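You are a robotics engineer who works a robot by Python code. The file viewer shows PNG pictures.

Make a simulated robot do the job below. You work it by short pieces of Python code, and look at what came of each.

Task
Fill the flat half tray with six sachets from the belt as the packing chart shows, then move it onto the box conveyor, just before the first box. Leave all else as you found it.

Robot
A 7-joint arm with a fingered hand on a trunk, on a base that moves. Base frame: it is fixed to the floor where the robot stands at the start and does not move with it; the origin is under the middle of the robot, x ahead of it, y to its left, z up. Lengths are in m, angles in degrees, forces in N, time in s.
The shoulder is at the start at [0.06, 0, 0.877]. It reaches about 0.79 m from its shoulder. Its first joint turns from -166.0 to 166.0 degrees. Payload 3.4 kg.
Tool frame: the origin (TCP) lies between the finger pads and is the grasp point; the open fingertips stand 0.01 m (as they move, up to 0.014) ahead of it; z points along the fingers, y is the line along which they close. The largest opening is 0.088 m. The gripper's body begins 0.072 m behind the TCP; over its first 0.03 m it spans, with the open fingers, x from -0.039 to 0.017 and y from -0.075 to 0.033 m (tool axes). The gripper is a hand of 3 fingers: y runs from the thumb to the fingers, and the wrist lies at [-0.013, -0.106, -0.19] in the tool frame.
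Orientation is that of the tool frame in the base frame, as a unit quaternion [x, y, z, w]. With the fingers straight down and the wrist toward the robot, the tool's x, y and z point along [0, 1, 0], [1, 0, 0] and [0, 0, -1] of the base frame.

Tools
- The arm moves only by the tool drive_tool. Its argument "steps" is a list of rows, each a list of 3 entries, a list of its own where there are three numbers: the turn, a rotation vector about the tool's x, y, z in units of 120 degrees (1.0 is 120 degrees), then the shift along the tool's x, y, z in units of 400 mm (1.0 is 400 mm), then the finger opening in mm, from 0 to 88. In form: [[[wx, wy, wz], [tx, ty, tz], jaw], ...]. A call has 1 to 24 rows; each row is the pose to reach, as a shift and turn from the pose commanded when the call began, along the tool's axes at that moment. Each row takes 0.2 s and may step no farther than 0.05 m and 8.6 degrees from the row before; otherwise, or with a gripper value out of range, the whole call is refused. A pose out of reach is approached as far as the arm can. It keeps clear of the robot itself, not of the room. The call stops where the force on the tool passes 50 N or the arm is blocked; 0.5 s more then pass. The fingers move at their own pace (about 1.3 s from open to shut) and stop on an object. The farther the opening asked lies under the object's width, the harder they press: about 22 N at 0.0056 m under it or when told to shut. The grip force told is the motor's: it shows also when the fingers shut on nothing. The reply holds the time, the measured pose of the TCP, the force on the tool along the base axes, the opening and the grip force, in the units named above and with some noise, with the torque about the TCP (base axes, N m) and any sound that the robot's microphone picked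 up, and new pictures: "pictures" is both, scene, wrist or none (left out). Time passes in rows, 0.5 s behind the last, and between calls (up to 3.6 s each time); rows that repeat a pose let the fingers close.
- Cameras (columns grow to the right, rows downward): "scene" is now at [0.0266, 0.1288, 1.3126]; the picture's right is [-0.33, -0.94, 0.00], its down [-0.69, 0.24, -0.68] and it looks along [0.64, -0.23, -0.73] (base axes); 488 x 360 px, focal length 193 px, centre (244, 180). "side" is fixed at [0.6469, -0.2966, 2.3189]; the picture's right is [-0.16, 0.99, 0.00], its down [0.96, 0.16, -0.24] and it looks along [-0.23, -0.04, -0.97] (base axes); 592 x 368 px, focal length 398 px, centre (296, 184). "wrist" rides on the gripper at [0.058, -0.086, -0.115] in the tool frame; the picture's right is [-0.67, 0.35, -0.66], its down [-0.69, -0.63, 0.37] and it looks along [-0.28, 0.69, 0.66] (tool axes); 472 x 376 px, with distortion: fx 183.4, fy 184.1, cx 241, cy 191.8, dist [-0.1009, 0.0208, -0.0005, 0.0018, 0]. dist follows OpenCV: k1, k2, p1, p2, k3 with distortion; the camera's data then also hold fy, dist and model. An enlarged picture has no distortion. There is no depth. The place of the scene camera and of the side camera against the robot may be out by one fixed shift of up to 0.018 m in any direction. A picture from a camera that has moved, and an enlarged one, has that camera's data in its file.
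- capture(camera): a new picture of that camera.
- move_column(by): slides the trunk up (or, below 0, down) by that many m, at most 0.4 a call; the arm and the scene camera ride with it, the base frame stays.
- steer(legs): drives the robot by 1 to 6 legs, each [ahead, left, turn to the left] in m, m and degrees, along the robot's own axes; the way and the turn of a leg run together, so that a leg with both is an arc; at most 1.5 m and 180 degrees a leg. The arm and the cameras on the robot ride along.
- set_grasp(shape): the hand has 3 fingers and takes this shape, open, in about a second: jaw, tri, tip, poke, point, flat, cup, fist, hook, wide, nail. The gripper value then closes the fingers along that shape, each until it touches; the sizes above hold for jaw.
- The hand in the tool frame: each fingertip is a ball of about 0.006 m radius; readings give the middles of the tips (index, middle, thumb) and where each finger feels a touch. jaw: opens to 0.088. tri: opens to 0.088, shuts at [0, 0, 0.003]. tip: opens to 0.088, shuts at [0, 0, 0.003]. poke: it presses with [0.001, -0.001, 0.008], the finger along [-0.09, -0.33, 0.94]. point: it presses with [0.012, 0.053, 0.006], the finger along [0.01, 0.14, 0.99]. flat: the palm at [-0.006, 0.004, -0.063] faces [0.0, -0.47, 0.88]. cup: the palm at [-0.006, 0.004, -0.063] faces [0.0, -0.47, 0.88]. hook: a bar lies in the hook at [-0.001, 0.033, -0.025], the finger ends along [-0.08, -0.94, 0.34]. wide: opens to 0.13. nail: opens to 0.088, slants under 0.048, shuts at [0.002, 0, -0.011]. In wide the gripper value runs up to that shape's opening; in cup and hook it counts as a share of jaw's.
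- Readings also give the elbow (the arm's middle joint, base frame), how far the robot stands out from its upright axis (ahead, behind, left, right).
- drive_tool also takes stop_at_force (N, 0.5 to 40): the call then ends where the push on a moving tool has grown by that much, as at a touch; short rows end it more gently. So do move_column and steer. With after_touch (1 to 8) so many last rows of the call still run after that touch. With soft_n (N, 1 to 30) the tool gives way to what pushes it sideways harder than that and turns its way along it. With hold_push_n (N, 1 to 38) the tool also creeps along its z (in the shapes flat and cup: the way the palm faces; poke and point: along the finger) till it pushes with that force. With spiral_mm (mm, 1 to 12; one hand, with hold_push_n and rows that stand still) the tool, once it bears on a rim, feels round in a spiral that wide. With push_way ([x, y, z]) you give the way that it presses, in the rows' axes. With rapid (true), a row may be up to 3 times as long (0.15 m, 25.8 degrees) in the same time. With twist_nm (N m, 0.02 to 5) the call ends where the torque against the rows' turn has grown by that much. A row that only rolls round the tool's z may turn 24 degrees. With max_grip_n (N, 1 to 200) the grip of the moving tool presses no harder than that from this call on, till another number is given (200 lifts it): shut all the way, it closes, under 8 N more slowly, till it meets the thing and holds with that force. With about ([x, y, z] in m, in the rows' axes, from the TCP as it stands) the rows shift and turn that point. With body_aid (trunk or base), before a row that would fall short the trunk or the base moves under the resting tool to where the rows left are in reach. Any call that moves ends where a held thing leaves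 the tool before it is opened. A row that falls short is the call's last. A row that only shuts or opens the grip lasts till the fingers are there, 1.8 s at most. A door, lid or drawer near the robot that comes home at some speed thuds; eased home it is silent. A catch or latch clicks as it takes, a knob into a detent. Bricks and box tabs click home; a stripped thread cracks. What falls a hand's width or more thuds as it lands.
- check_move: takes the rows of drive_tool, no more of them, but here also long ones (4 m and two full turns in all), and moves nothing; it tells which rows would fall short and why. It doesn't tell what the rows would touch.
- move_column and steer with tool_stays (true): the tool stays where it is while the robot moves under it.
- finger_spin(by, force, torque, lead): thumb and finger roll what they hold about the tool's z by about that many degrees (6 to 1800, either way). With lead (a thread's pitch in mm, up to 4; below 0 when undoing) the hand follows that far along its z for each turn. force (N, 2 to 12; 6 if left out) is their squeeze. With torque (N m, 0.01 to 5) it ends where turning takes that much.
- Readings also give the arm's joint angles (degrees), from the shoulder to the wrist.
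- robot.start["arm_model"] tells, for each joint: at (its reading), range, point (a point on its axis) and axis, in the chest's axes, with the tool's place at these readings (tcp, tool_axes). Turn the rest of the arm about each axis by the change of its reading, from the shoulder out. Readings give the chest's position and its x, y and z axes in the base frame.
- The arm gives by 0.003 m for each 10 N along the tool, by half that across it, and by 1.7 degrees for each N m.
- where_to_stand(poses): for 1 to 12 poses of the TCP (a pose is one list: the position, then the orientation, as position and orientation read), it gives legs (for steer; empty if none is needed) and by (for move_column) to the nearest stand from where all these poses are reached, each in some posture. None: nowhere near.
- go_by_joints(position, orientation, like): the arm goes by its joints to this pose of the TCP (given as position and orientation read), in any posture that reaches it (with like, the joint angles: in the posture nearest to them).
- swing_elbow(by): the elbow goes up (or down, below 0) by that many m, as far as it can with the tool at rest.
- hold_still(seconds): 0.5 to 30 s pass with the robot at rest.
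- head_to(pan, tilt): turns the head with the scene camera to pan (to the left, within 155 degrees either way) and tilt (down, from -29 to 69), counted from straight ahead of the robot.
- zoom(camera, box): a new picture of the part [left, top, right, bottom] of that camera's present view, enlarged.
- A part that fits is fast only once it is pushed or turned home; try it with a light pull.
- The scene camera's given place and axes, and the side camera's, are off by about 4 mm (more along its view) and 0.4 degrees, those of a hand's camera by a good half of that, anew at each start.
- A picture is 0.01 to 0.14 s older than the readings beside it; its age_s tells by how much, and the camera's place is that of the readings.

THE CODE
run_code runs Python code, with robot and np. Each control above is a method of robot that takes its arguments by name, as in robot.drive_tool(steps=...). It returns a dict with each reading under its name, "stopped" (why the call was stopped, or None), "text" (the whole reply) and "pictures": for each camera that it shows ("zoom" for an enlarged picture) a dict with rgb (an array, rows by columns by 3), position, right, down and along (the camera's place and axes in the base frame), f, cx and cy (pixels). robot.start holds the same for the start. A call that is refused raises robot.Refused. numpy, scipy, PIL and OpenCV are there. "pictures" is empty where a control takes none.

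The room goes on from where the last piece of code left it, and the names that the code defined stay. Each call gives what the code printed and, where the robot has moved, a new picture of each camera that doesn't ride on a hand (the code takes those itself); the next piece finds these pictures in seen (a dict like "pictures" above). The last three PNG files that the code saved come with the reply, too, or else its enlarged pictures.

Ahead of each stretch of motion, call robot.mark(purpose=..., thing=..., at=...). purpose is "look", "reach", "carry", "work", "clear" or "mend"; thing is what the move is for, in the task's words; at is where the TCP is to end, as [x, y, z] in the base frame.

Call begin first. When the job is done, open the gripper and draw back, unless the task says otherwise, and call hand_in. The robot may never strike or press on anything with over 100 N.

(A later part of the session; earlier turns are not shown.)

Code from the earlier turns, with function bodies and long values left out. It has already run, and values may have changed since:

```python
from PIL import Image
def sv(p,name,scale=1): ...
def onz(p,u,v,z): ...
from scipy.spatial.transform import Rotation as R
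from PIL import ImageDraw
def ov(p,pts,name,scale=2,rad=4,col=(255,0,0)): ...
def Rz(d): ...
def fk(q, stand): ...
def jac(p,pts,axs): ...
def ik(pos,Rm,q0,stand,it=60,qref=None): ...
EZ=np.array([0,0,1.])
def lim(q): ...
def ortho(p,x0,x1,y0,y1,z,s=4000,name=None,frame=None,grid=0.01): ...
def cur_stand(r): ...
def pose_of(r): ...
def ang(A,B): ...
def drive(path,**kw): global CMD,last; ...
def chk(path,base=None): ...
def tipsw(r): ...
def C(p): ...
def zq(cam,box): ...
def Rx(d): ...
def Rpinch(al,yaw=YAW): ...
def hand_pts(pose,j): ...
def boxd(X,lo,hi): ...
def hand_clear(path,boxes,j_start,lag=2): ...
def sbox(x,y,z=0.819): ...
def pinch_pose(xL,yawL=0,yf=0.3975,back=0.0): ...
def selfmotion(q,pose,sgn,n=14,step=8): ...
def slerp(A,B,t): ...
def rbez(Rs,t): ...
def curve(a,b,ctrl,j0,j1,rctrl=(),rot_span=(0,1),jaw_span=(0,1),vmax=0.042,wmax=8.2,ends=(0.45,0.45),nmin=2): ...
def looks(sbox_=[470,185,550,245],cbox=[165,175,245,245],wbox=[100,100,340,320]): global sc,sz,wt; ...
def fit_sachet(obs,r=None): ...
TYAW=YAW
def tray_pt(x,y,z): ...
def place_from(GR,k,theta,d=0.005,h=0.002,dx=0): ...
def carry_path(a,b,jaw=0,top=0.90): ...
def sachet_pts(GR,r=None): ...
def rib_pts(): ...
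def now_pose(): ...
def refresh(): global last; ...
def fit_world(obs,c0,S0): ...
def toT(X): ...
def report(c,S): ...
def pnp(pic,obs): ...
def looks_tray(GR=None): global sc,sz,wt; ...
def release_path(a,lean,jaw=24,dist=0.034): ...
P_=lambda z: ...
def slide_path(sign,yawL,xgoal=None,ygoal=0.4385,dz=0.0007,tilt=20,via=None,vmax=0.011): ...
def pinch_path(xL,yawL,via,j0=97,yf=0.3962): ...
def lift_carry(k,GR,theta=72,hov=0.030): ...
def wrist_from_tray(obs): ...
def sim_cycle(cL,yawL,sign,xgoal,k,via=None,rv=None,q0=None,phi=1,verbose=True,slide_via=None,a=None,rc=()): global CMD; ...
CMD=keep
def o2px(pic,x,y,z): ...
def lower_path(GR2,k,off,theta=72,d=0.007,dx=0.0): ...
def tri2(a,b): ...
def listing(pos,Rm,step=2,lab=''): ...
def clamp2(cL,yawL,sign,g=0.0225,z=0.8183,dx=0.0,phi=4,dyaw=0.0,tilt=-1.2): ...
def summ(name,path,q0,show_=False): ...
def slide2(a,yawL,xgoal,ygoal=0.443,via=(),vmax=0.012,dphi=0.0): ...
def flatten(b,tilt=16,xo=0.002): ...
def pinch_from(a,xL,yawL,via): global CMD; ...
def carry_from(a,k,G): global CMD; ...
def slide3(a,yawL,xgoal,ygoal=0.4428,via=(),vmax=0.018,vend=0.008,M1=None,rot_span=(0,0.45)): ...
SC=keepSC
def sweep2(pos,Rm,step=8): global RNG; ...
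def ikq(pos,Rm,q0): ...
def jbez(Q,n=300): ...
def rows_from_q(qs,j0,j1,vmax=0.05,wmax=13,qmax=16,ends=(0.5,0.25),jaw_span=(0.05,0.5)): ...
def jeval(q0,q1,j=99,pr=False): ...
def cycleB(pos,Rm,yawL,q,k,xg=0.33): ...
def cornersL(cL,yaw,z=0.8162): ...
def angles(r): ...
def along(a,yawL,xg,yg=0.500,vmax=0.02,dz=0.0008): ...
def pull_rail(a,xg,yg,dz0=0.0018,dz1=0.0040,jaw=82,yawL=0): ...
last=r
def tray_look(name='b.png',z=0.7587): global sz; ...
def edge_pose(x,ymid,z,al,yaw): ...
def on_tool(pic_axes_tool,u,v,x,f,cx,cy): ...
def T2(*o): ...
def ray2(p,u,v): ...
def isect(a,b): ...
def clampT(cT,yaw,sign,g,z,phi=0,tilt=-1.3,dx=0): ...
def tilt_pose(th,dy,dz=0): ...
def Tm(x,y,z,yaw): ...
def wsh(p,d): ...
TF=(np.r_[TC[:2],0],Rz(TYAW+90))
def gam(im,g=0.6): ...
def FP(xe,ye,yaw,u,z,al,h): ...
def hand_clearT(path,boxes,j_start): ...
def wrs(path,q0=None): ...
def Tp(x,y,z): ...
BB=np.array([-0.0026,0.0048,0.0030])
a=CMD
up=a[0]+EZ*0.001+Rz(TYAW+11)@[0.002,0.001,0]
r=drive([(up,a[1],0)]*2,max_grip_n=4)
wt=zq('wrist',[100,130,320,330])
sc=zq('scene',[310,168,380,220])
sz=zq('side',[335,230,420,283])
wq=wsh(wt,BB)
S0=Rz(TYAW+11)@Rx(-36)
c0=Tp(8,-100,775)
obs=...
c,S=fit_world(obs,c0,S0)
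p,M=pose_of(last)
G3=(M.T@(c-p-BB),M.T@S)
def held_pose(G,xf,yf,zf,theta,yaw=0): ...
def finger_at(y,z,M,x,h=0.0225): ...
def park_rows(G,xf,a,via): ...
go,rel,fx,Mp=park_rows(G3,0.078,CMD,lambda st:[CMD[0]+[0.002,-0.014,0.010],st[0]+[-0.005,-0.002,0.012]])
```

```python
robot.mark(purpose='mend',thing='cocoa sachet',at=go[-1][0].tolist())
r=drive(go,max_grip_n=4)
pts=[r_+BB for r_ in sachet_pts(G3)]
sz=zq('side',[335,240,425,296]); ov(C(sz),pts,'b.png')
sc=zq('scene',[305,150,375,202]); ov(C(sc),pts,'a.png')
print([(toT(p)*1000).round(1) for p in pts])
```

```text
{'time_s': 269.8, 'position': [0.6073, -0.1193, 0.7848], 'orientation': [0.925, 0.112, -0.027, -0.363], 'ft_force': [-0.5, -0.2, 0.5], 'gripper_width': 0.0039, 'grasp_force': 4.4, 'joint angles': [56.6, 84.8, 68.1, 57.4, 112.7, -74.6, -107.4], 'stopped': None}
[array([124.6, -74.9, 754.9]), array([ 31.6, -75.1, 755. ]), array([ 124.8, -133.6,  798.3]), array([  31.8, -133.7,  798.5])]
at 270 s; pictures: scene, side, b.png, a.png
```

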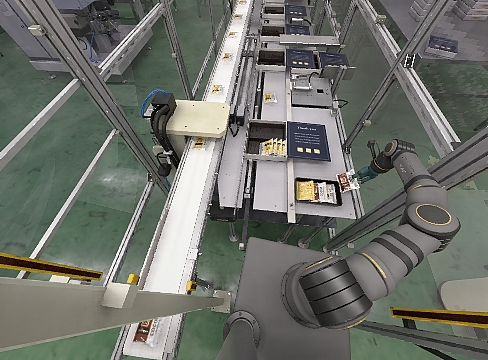

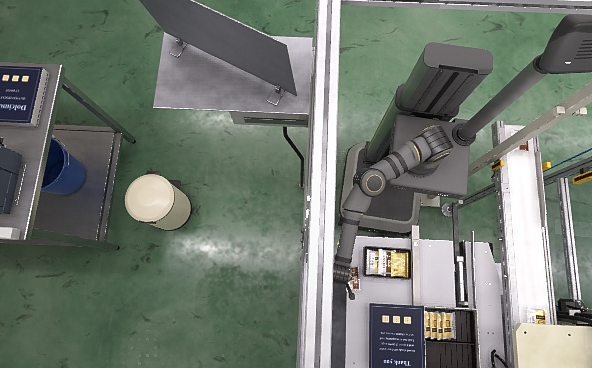

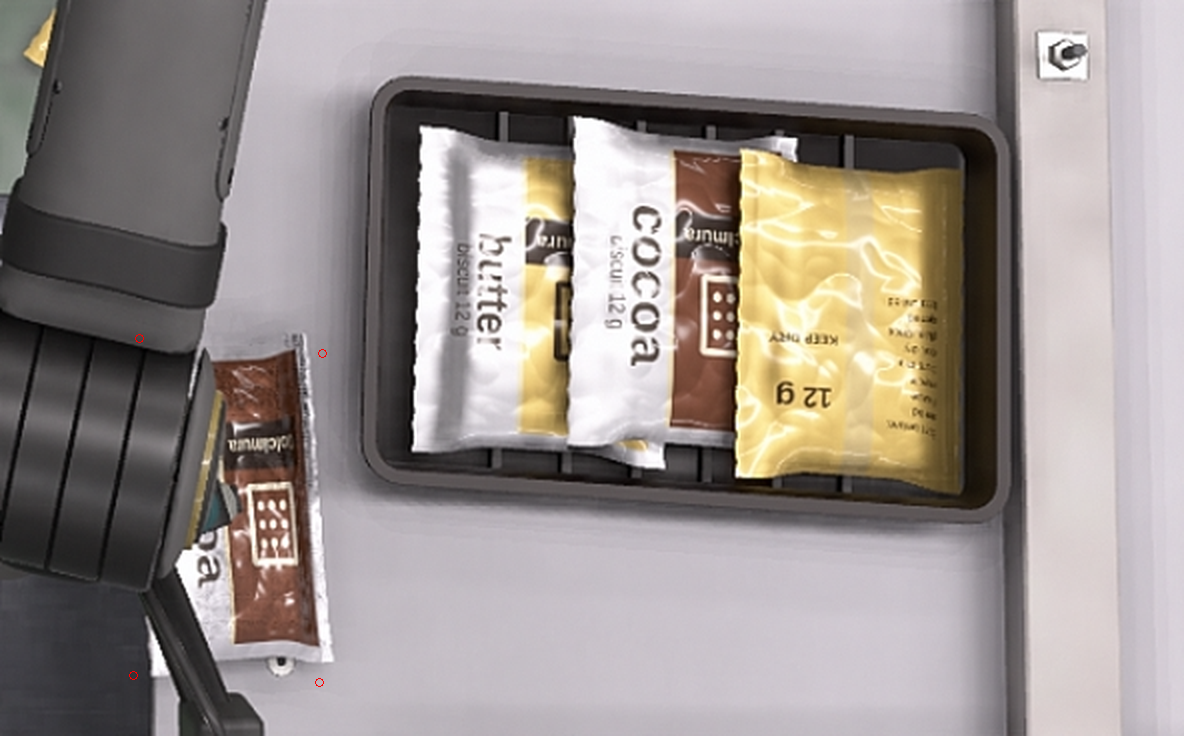

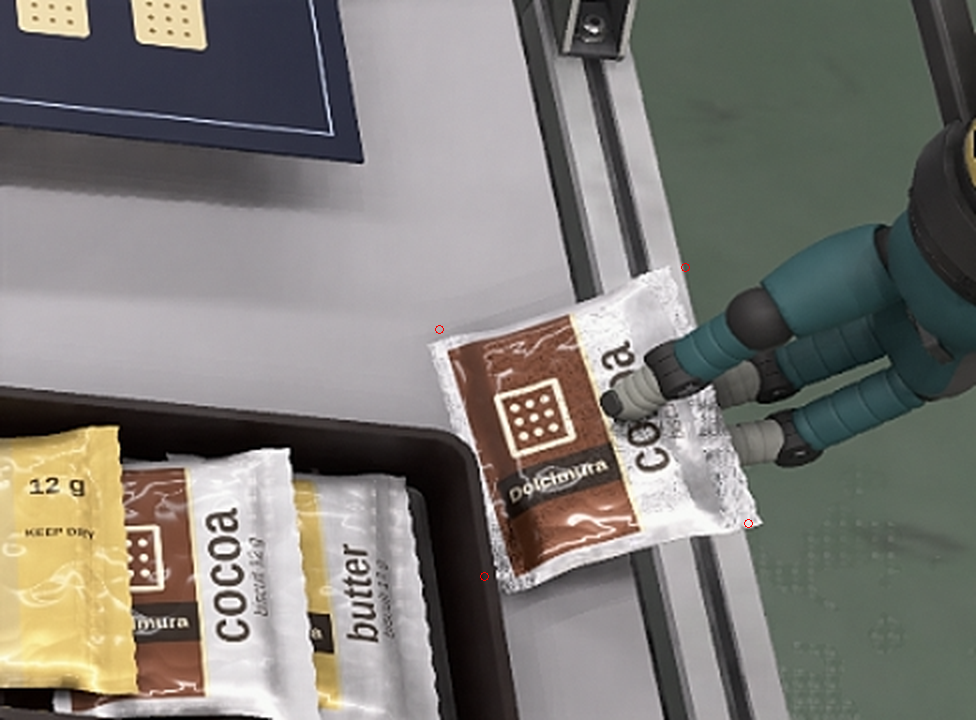

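```python
obs=[('c+',sz,332,661),('c+',sc,429,343),('c-',sz,303,332),('c-',sc,502,597),('w+',sz,152,674),('w+',sc,668,266),('w-',sc,762,525)]
c,S=fit_world(obs,Tp(75,-104,777),Rz(TYAW+5)@Rx(-35)); report(c,S)
p,M=pose_of(last); G3=(M.T@(c-p-BB),M.T@S); print(G3)
st=held_pose(G3,0.075,-0.0755,0.7535,35); M=st[1]
f0=toT(st[0]+BB+M@np.array([-0.002,0.0085,0.003])); print('finger',(f0*1000).round(1),'alpha',np.degrees(np.arcsin(-M[2,2])).round(1),(st[0]-CMD[0]).round(4),ang(M,CMD[1]))
```

```text
res [ 0.2  0.1 -0.2  0.7  0.2  0.6  0.2 -0.1  0.4  0.1  0.6  0.1  0.1  0.2]
c+ [118.6 -71.  754. ]
c- [ 26.1 -80.5 753.3]
w+ [ 124.1 -128.2  799. ]
w- [  31.6 -137.7  798.3]
tilt 38.1
(array([-0.0021, -0.0038,  0.0192]), array([[ 0.9996, -0.0012,  0.0287],
       [ 0.0281, -0.1606, -0.9866],
       [ 0.0058,  0.987 , -0.1605]]))
finger [  75.3 -125.6  777. ] alpha 44.2 [-0.0011 -0.0024 -0.0015] 6.780320849655126
at 270 s; pictures: none, as the robot has not moved
```

```python
st=held_pose(G3,0.075,-0.0755,0.7545,38); M=st[1]
f0=toT(st[0]+BB+M@np.array([-0.002,0.0085,0.003])); fx=f0[0]; print((f0*1000).round(1))
path=[((CMD[0]+st[0])/2+EZ*0.0005,slerp(CMD[1],M,0.55),0),(st[0],M,0),(st[0]-EZ*0.001,M,0)]
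path+=[(*finger_at(-0.1312,0.7700,M,fx),30),(*finger_at(-0.1315,0.7675,M,fx),30)]+[(*finger_at(y,z,M,fx),30) for y,z in ((-0.1325,0.763),(-0.1335,0.756),(-0.1338,0.749),(-0.1340,0.7440))]
wrs(path)
robot.mark(purpose='mend',thing='cocoa sachet',at=path[-1][0].tolist())
r=drive(path,max_grip_n=4)
print(angles(r),[ (toT(t+BB)*1000).round(1) for t in tipsw(r)])
sz=zq('side',[335,240,425,296]); ortho(sz,-0.17,0.13,-0.14,0.06,0.7575,s=4000,frame=TF,grid=0.01,name='b.png')
sc=zq('scene',[305,150,375,202]); sv(sc,'a.png',2)
wt=zq('wrist',[60,90,400,370]); sv(wt,'c.png',2)
```

```text
[  75.3 -124.3  780.6]
min wrist y -0.173, elbow y -0.132
{'time_s': 272.0, 'position': [0.6056, -0.1191, 0.7604], 'orientation': [0.928, 0.066, -0.015, -0.367], 'ft_force': [-0.1, 0.3, -0.2], 'gripper_width': 0.0284, 'grasp_force': 0.1, 'joint angles': [56.8, 86.9, 66.4, 57.6, 112.4, -71.9, -102.0], 'stopped': None}
None [array([  82. , -132. ,  746.2]), array([  67.9, -133.1,  746.2]), array([  75.9, -102. ,  776.6])]
at 272 s; pictures: scene, side, b.png, a.png, c.png
```

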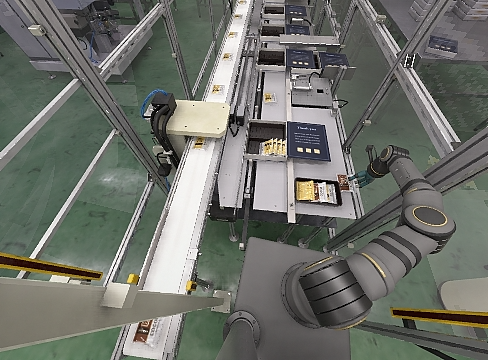

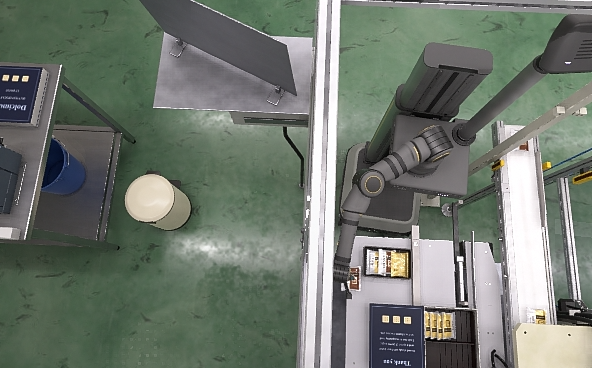

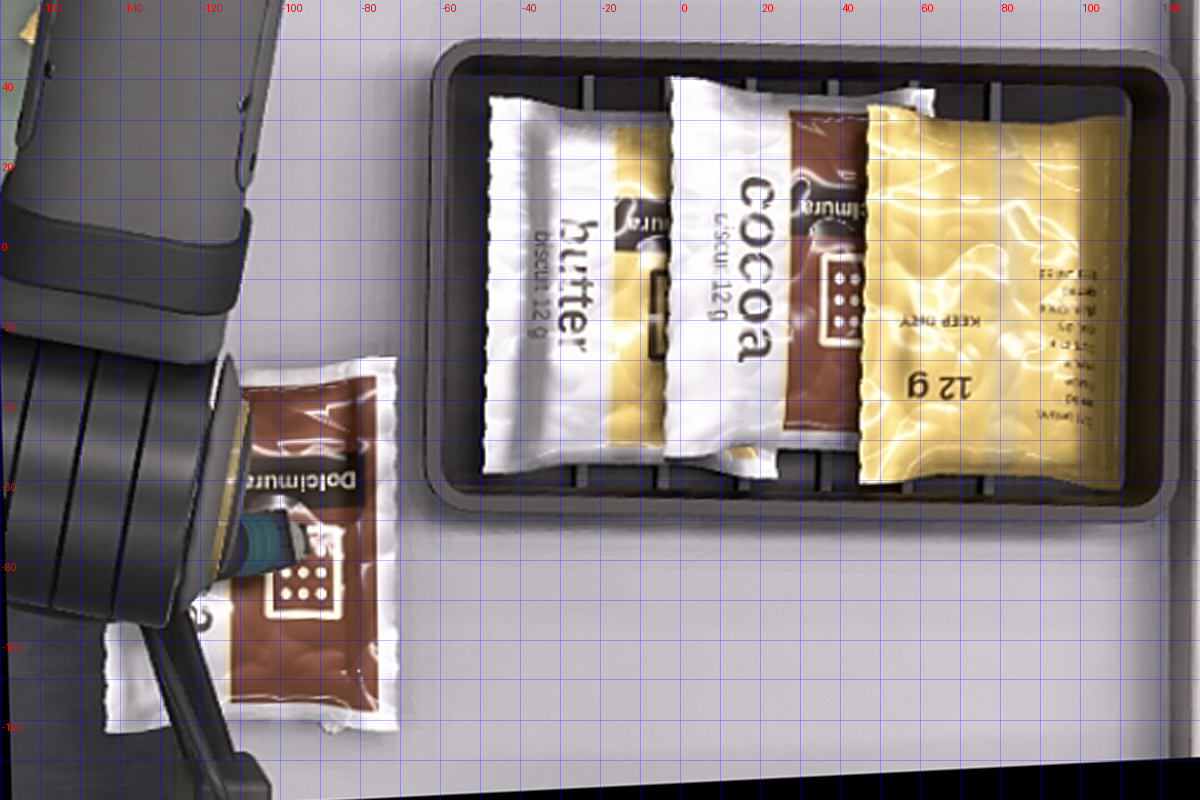

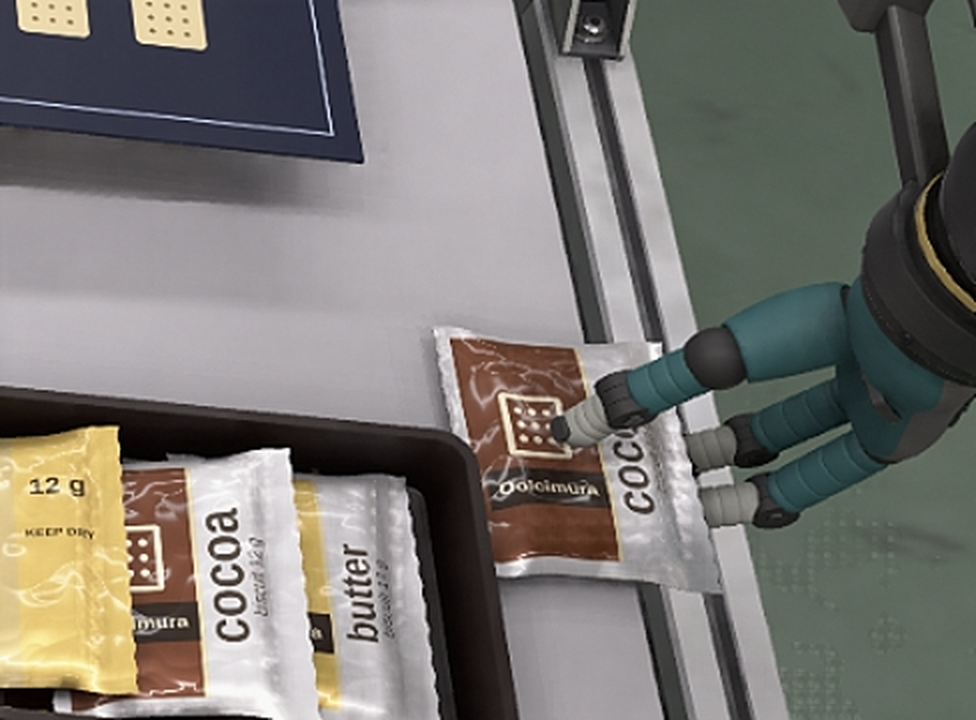

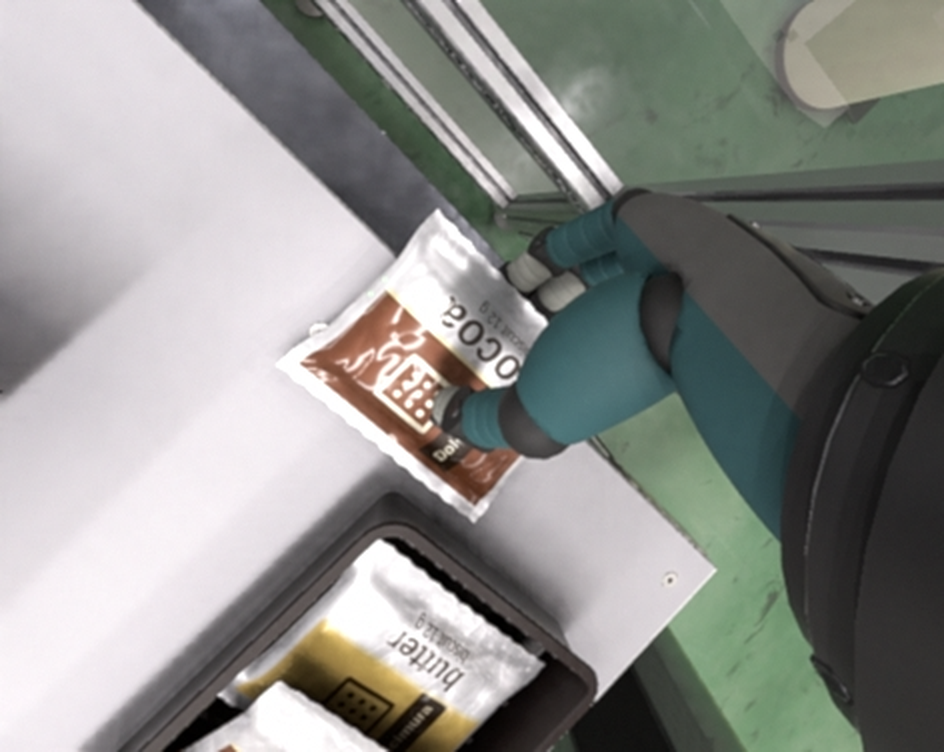

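```python
pics={n:v for n,v in list(globals().items()) if isinstance(v,dict) and 'rgb' in v}
for n,v in pics.items(): print(n,v['rgb'].shape,np.round(v['position'],2),np.round(v['along'],2),round(v['f']))
import os
print([f for f in os.listdir('.') if f.endswith('png')])
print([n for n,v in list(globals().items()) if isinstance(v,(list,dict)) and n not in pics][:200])
```

```text
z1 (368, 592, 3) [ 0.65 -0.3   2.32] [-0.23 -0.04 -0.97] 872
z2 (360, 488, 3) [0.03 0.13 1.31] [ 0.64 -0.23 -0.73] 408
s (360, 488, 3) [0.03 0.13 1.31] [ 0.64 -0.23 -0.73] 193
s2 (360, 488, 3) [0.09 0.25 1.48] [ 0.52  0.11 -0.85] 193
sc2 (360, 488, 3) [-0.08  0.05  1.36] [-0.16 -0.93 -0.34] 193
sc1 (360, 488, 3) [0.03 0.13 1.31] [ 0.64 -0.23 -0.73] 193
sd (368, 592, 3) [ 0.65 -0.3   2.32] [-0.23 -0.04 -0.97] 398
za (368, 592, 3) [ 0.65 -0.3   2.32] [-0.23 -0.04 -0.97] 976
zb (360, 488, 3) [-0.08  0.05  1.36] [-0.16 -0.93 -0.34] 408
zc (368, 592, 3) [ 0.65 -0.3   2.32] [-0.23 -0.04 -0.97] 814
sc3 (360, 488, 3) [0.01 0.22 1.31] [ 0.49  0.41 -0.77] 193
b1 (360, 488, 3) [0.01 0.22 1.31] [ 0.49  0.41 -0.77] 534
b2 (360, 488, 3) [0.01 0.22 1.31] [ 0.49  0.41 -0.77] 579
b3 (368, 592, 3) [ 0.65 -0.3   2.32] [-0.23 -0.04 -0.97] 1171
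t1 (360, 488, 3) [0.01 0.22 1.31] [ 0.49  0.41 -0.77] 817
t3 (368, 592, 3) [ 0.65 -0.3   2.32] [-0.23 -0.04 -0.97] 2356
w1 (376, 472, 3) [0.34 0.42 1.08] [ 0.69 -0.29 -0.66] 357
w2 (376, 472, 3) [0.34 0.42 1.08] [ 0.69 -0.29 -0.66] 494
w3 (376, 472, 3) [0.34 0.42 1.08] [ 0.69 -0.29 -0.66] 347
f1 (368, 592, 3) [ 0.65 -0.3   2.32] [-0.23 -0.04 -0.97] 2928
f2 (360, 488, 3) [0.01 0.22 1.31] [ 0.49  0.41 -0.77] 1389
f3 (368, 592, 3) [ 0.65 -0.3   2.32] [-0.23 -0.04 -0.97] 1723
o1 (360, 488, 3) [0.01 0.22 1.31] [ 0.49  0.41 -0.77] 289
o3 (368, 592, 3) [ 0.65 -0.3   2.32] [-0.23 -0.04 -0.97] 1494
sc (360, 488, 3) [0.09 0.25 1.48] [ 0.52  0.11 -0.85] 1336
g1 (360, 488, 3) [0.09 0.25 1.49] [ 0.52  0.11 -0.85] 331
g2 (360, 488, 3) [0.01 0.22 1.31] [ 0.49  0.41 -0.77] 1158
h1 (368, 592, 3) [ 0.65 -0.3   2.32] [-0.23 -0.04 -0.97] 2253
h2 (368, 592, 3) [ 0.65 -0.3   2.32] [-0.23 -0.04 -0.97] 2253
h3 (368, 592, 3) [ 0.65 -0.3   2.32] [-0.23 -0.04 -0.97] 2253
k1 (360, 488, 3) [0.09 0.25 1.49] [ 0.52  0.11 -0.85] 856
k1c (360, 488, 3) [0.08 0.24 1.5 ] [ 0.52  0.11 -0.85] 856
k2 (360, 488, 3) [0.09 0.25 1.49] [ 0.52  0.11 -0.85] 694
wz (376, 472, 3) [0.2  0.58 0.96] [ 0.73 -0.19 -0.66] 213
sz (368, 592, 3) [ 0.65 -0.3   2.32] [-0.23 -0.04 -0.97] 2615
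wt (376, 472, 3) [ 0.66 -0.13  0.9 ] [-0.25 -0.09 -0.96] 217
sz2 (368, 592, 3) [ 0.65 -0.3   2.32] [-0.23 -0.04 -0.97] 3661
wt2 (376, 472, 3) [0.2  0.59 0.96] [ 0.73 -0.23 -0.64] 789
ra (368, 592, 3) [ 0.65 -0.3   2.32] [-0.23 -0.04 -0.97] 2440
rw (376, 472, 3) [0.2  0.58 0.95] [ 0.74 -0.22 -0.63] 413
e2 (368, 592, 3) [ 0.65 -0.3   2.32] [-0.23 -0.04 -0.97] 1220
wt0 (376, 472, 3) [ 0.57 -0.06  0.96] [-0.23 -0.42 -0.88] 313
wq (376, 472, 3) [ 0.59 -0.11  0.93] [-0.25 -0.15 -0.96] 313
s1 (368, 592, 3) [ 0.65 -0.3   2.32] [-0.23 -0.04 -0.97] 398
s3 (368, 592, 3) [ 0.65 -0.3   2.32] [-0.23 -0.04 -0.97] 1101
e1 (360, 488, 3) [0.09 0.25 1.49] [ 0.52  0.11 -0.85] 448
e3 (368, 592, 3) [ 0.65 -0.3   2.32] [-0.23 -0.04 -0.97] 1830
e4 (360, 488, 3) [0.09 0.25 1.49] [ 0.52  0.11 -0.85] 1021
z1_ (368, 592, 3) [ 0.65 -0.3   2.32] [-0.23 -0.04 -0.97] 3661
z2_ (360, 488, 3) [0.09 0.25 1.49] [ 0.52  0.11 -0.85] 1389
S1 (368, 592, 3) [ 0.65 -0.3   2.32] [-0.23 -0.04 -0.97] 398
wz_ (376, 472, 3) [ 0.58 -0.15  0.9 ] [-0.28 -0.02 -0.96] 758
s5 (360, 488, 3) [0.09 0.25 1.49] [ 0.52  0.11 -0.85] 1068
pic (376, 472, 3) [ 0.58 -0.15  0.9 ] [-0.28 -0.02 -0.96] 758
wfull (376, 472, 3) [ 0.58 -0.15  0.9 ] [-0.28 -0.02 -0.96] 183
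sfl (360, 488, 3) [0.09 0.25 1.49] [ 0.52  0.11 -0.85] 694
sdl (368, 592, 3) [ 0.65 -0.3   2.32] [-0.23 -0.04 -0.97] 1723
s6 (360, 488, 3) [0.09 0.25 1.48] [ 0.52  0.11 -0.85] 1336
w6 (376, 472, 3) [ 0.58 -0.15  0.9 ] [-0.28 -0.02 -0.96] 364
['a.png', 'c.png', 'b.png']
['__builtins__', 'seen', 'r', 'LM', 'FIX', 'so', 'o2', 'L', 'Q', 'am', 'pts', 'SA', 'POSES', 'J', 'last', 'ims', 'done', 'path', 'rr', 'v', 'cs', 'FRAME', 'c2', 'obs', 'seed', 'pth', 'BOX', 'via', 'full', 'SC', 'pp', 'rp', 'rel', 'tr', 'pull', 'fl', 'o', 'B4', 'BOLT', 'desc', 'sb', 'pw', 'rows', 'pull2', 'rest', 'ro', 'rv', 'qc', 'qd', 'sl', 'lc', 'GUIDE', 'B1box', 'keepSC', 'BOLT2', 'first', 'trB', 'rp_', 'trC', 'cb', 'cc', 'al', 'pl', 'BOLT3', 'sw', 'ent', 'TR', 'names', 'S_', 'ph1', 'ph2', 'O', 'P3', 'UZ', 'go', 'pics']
at 272 s; pictures: none, as the robot has not moved
```

```python
def sheet(ns,name):
    ims=[Image.fromarray(pics[n]['rgb']) for n in ns]; W=Image.new('RGB',(592*3,376*((len(ns)+2)//3)))
    for i,(n,im) in enumerate(zip(ns,ims)):
        ImageDraw.Draw(im).text((4,4),n,fill=(255,0,0)); W.paste(im,(592*(i%3),376*(i//3)))
    W.save(name)
sheet(['z1','z2','s','sc2','zb','za'],'a.png'); sheet(['zc','sc3','o1','o3','w1','w3'],'b.png')
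```

```text
at 272 s; pictures: a.png, b.png
```

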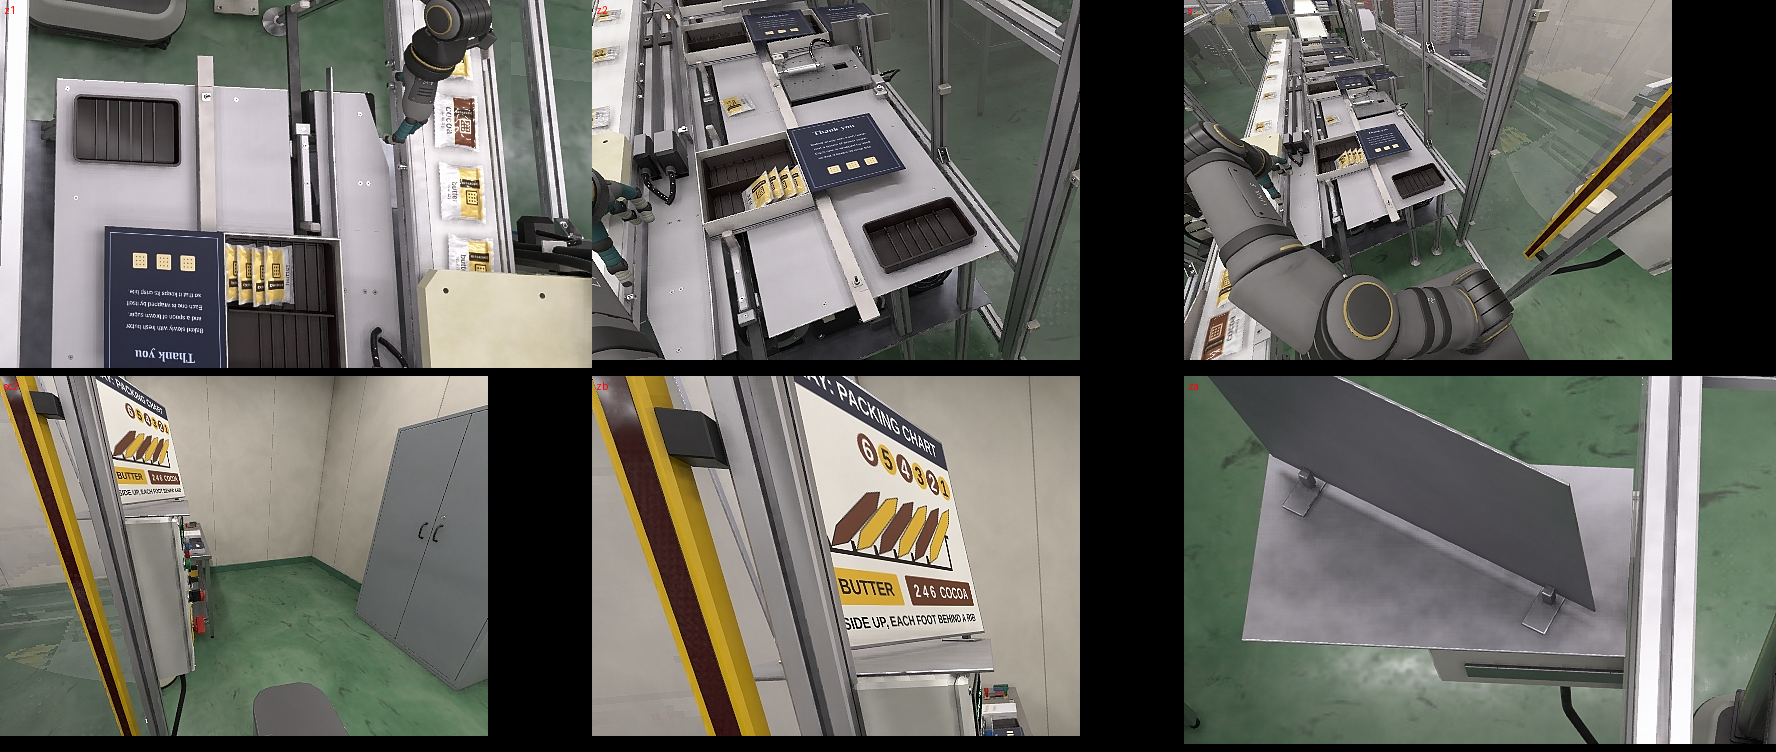

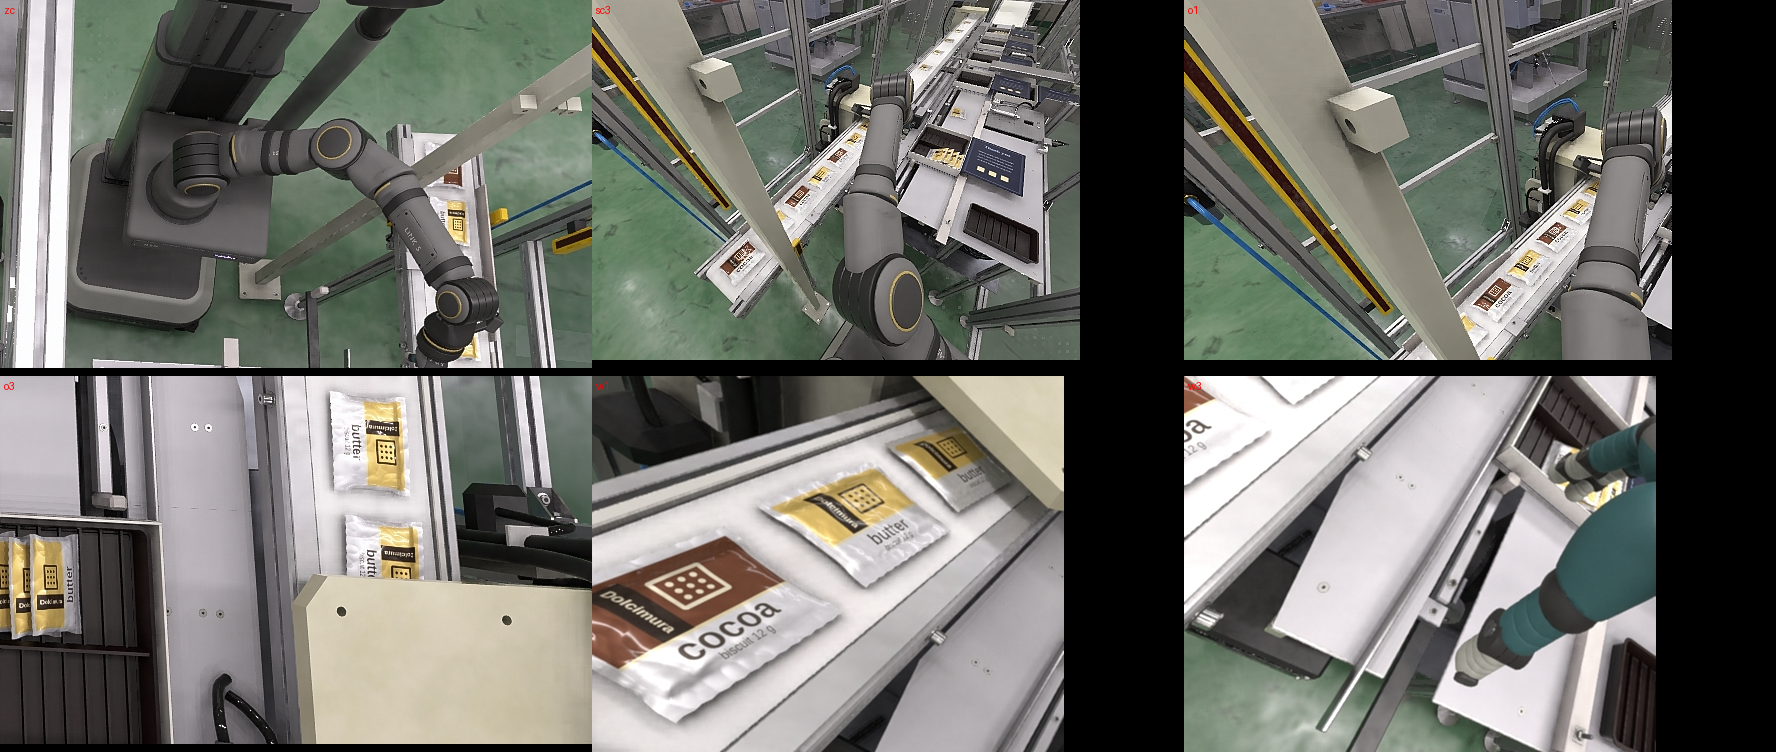

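```python
sv(pics['sdl'],'a.png',2); sv(pics['sfl'],'b.png',2)
print(fk(np.array(last['joint angles']),cur_stand(last))[2].round(3))
print(robot.start['arm_model'])
```

```text
[[ 0.129  0.073  0.904]
 [ 0.129  0.073  1.058]
 [ 0.172  0.008  1.062]
 [ 0.298 -0.128  1.058]
 [ 0.394 -0.165  1.036]
 [ 0.595 -0.173  0.97 ]
 [ 0.596 -0.166  0.901]]
{'at': [82.35, -47.34, 90.77, 66.78, 33.63, 71.43, 26.18], 'range': [[-164.0, 164.0], [-84.0, 118.0], [-147.0, 147.0], [2.0, 147.0], [-164.0, 164.0], [-115.0, 115.0], [-172.0, 172.0]], 'point': [[0.0604, -0.0009, -0.1532], [0.0605, -0.0011, 0.0003], [0.0529, 0.0557, 0.0533], [0.069, 0.1933, 0.1767], [0.1392, 0.2558, 0.2238], [0.3232, 0.344, 0.2783], [0.3653, 0.3441, 0.2224]], 'axis': [[-0.0005, 0.0013, -1.0], [0.9911, 0.1331, -0.0004], [-0.0975, 0.728, 0.6786], [-0.1039, 0.6707, -0.7344], [0.8712, 0.4176, 0.2581], [-0.3523, 0.8979, -0.2639], [0.6016, 0.0013, -0.7988]], 'slides': [False, False, False, False, False, False, False], 'tcp': [0.429, 0.357, 0.0885], 'tool_axes': [[0.0001, 1.0, 0.0017], [1.0, -0.0001, -0.0003], [-0.0003, 0.0017, -1.0]]}
at 272 s; pictures: a.png, b.png
```

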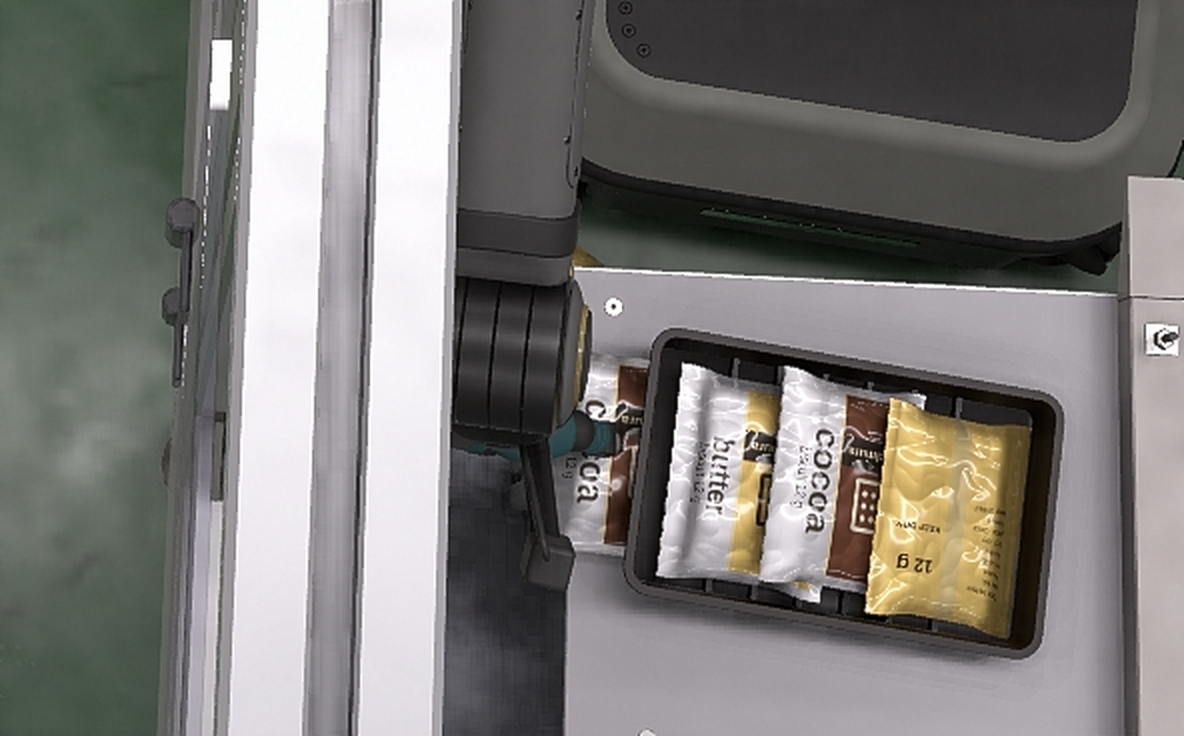

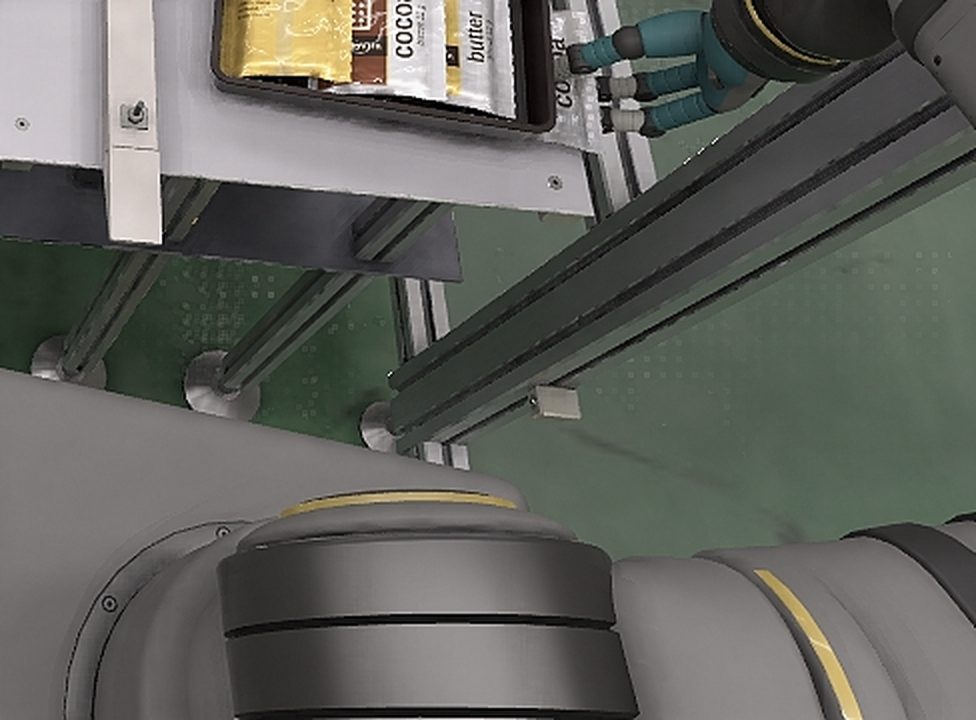

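```python
s_=C(zq('side',[335,230,420,283]))
A=onz(s_,27/2,198/2,0.0055); Bc=onz(s_,163/2,16/2,0.0055); print(A,Bc,np.linalg.norm(A-Bc))
dl=(A-Bc)/np.linalg.norm(A-Bc); nrm=np.array([-dl[1],dl[0],0]); cen=(A+Bc)/2+nrm*0.0365; print('centre',cen,'to coloured edge',nrm,np.degrees(np.arctan2(nrm[1],nrm[0])))
yawF=np.degrees(np.arctan2(nrm[1],nrm[0]))+90
print('yawF',yawF)
for bx in (-0.14,-0.20,-0.26):
  st2=(bx,0.073,0,0.535)
  for yw in (yawF,yawF-180):
    res_=[]
    for j3 in (-60,-30,0,30,60):
      for j5,j6 in ((90,-60),(0,-40),(-90,-60),(0,40),(90,60),(-90,60)):
        for j7 in (-120,0,120):
            q,e=ik(cen+EZ*0.004,Rpinch(89,yw),np.array([20+0.45*j3,90,j3,50,j5,j6,j7]),st2,it=30)
            if e<1e-3:
                q2,e2=ik(cen+EZ*0.03,Rpinch(50,yw),q,st2,it=40)
                if e2<1e-3: res_.append((min(lim(q).min(),lim(q2).min()),q.round(0),q2.round(0),fk(q,st2)[2][3].round(2)))
    res_.sort(key=lambda t:-t[0]); print(bx,round(yw),len(res_))
    for t in res_[:3]: print('    ',round(t[0]),t[1],t[2],t[3])
```

```text
[ 0.4026 -0.1114  0.0055] [ 0.3185 -0.0654  0.0055] 0.09587433939739849
centre [ 0.3781 -0.0564  0.0055] to coloured edge [0.4801 0.8772 0.    ] 61.310682946741494
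yawF 151.3106829467415
-0.14 151 0
-0.14 -29 0
-0.2 151 0
-0.2 -29 0
-0.26 151 0
-0.26 -29 0
at 272 s; pictures: 512_zoom.png
```

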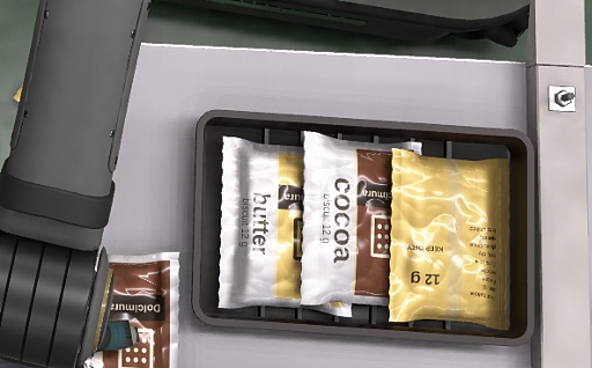

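```python
def pq(p,M): return list(map(float,p))+R.from_matrix(M).as_quat().tolist()
for yw in (yawF,yawF-180):
    for als in ((89,),(50,),(89,50)):
        ps=[pq(cen+EZ*(0.004 if al>80 else 0.025),Rpinch(al,yw)) for al in als]
        try: print(round(yw),als,robot.where_to_stand(poses=ps)['text'][:300])
        except Exception as e: print(e)
rng=np.random.default_rng(0)
def allik(p,M,st2,n=60):
    out=[];best=9
    for i in range(n):
        q0=np.array([rng.uniform(-30,70),rng.uniform(80,115),rng.uniform(-60,60),rng.uniform(20,70),rng.uniform(-150,150),rng.uniform(-90,90),rng.uniform(-150,150)])
        q,e=ik(p,M,q0,st2,it=40); best=min(best,e)
        if e<1e-3: out.append(q)
    return out,best
for bx in (-0.02,-0.08,-0.14,-0.2):
    for yw in (yawF,yawF-180):
        for al in (89,50):
            o,b=allik(cen+EZ*(0.004 if al>80 else 0.025),Rpinch(al,yw),(bx,0.073,0,0.528),n=20); print(bx,round(yw),al,len(o),round(b,4),o[0].round(0) if o else '')
```

```text
151 (89,) legs: [[-0.075, -0.075, 0.0]]
by: -0.5
151 (50,) legs: [[0.0, 0.0, -15.0]]
by: -0.5
151 (89, 50) legs: [[-0.075, -0.075, 0.0]]
by: -0.5
-29 (89,) legs: []
by: -0.5
-29 (50,) legs: [[-0.075, 0.0, 0.0]]
by: -0.5
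-29 (89, 50) legs: [[0.0, 0.0, -15.0]]
by: -0.5
-0.02 151 89 18 0.0 [   3.  103.  -40.   74.  112.   71. -158.]
-0.02 151 50 19 0.0 [ 20.  82.   5.  82. -27.  18. -54.]
-0.02 -29 89 19 0.0 [-11.  93. -19.  74. 164. -37. -38.]
-0.02 -29 50 19 0.0 [23. 79. -4. 92. 38. 11. 57.]
-0.08 151 89 16 0.0 [ 17. 100. -24.  57. -93. -57.  34.]
-0.08 151 50 17 0.0 [ 53. 118.  72.  63.  68. -65. 139.]
-0.08 -29 89 16 0.0 [ 20. 103.  28.  51. -77.  66. 154.]
-0.08 -29 50 16 0.0 [ 42.  87.  22.  77. -50.  25. 126.]
-0.14 151 89 0 0.0016 
-0.14 151 50 14 0.0 [ 10. 117. -24.   6.  21.  59. -72.]
-0.14 -29 89 0 0.016 
-0.14 -29 50 17 0.0 [ 47. 103.  48.  56. 107. -46. -54.]
-0.2 151 89 0 0.0415 
-0.2 151 50 0 0.0372 
-0.2 -29 89 0 0.0538 
-0.2 -29 50 0 0.009
at 272 s; pictures: scene, side
```

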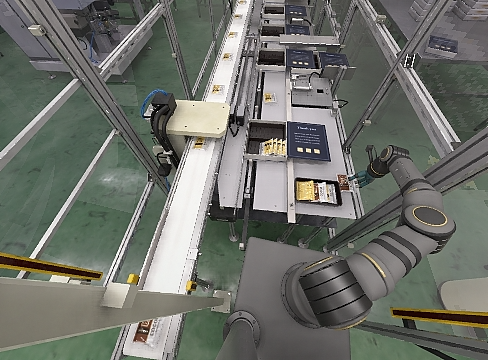

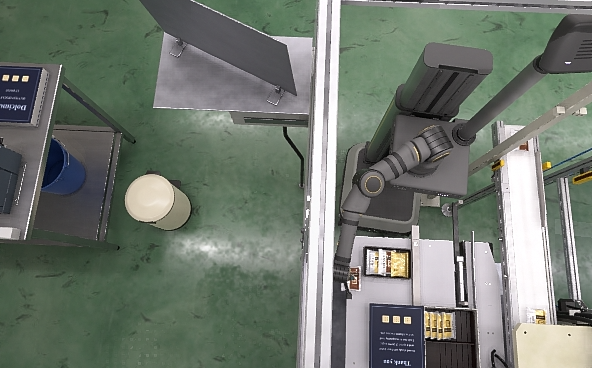

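```python
yF=yawF-180
def ik3(p,M,q0,st2,j3):
    q=np.array(q0,float); q[2]=j3
    for k in range(60):
        P,Mm,pts,axs=fk(q,st2); e=np.r_[p-P,R.from_matrix(M@Mm.T).as_rotvec()*0.2]
        if np.linalg.norm(e)<2e-5: break
        J=jac(P,pts,axs); J[3:]*=0.2; J[:,2]=0
        dq=np.degrees(J.T@np.linalg.solve(J@J.T+1e-4*np.eye(6),e)); m=np.abs(dq).max()
        q=q+dq*min(1,15/m)
    return q,np.linalg.norm(e)
for bx,by in ((-0.02,0.073),(-0.05,0.073),(-0.08,0.073)):
    st2=(bx,by,0,0.535)
    for j3 in (0,20,35,50,65):
        o=[]
        q=np.array([45,100,j3,60,107,-46,-54])
        for al,z in ((50,0.03),(70,0.015),(89,0.004)):
            q,e=ik3(cen+EZ*z,Rpinch(al,yF),q,st2,j3); P=fk(q,st2)[2]; o.append('%s e%.3f'%(q.round(0),e))
        print(bx,j3,' | '.join(o),'elb',P[3].round(2),'j6',P[5].round(2))
```

```text
-0.02 0 [  27.   79.    0.   92.  198.  -10. -107.] e0.000 | [ 15.  83.   0.  86. 131. -22. -29.] e0.000 | [  5.  92.   0.  72. 130. -45. -21.] e0.000 elb [0.3  0.05 0.49] j6 [0.42 0.04 0.2 ]
-0.02 20 [ 47.  83.  20.  92. 112. -18. -38.] e0.000 | [ 34.  86.  20.  86.  98. -37. -15.] e0.000 | [ 22.  95.  20.  72. 102. -58. -13.] e0.000 elb [ 0.28 -0.01  0.48] j6 [0.42 0.04 0.2 ]
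-0.02 35 [ 62.  91.  35.  92.  89. -33. -32.] e0.000 | [ 49.  94.  35.  86.  81. -51. -15.] e0.000 | [ 34. 102.  35.  72.  83. -69. -12.] e0.000 elb [ 0.26 -0.05  0.46] j6 [0.42 0.04 0.2 ]
-0.02 50 [ 77. 104.  50.  92.  73. -50. -36.] e0.000 | [ 63. 106.  50.  86.  64. -66. -21.] e0.000 | [ 45. 112.  50.  72.  64. -81. -16.] e0.000 elb [ 0.22 -0.08  0.42] j6 [0.42 0.04 0.2 ]
-0.02 65 [ 92. 126.  65.  92.  53. -69. -48.] e0.000 | [ 76. 125.  65.  86.  43. -82. -33.] e0.000 | [ 55. 125.  65.  72.  44. -92. -24.] e0.000 elb [ 0.18 -0.08  0.37] j6 [0.42 0.04 0.2 ]
-0.05 0 [ 25.  81.   0.  85. 192. -14. -98.] e0.000 | [ 14.  85.   0.  78. 141. -27. -38.] e0.000 | [  5.  96.   0.  61. 135. -49. -28.] e0.000 elb [0.27 0.05 0.47] j6 [0.42 0.04 0.2 ]
-0.05 20 [ 43.  84.  20.  85. 124. -21. -49.] e0.000 | [ 31.  88.  20.  78. 107. -39. -23.] e0.000 | [ 19.  98.  20.  61. 107. -60. -20.] e0.000 elb [0.25 0.   0.47] j6 [0.42 0.04 0.2 ]
-0.05 35 [ 57.  91.  35.  85.  98. -33. -38.] e0.000 | [ 43.  95.  35.  78.  88. -51. -21.] e0.000 | [ 29. 104.  35.  61.  89. -69. -19.] e0.000 elb [ 0.24 -0.03  0.45] j6 [0.42 0.04 0.2 ]
-0.05 50 [ 70. 103.  50.  85.  80. -47. -38.] e0.000 | [ 55. 105.  50.  78.  71. -64. -24.] e0.000 | [ 38. 111.  50.  61.  71. -79. -20.] e0.000 elb [ 0.21 -0.05  0.42] j6 [0.42 0.04 0.2 ]
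-0.05 65 [ 81. 120.  65.  85.  62. -64. -45.] e0.000 | [ 65. 120.  65.  78.  52. -77. -31.] e0.000 | [ 45. 121.  65.  61.  52. -87. -25.] e0.000 elb [ 0.18 -0.06  0.39] j6 [0.42 0.04 0.2 ]
-0.08 0 [ 23.  84.   0.  77. 189. -20. -93.] e0.000 | [ 13.  88.   0.  69. 148. -32. -45.] e0.000 | [  4. 101.   0.  48. 139. -55. -35.] e0.000 elb [0.23 0.05 0.45] j6 [0.42 0.04 0.2 ]
-0.08 20 [ 40.  87.  20.  77. 135. -24. -57.] e0.000 | [ 28.  91.  20.  69. 115. -42. -31.] e0.000 | [ 15. 103.  20.  48. 113. -63. -28.] e0.000 elb [0.22 0.02 0.44] j6 [0.42 0.04 0.2 ]
-0.08 35 [ 51.  93.  35.  77. 108. -34. -45.] e0.000 | [ 38.  97.  35.  69.  95. -51. -27.] e0.000 | [ 23. 107.  35.  48.  95. -69. -26.] e0.000 elb [ 0.21 -0.    0.43] j6 [0.42 0.04 0.2 ]
-0.08 50 [ 62. 103.  50.  77.  87. -46. -42.] e0.000 | [ 48. 105.  50.  69.  78. -62. -28.] e0.000 | [ 29. 113.  50.  48.  77. -76. -27.] e0.000 elb [ 0.2  -0.02  0.41] j6 [0.42 0.04 0.2 ]
-0.08 65 [ 71. 116.  65.  77.  70. -60. -46.] e0.000 | [ 56. 117.  65.  69.  60. -73. -33.] e0.000 | [ 34. 120.  65.  48.  60. -83. -30.] e0.000 elb [ 0.18 -0.03  0.39] j6 [0.42 0.04 0.2 ]
at 272 s; pictures: none, as the robot has not moved
```

```python
sf=C(pics['sfl']); print('feet',onz(sf,222/2,388/2,0.01).round(3),onz(sf,68/2,368/2,0.01).round(3),onz(sf,385/2,425/2,0.01).round(3))
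sv(pics['za'],'a.png',2); sv(pics['zb'],'b.png',2); sv(pics['sc2'],'c.png',2)
```

```text
feet [ 0.524 -0.111  0.01 ] [0.511 0.048 0.01 ] [ 0.522 -0.277  0.01 ]
at 272 s; pictures: a.png, b.png, c.png
```

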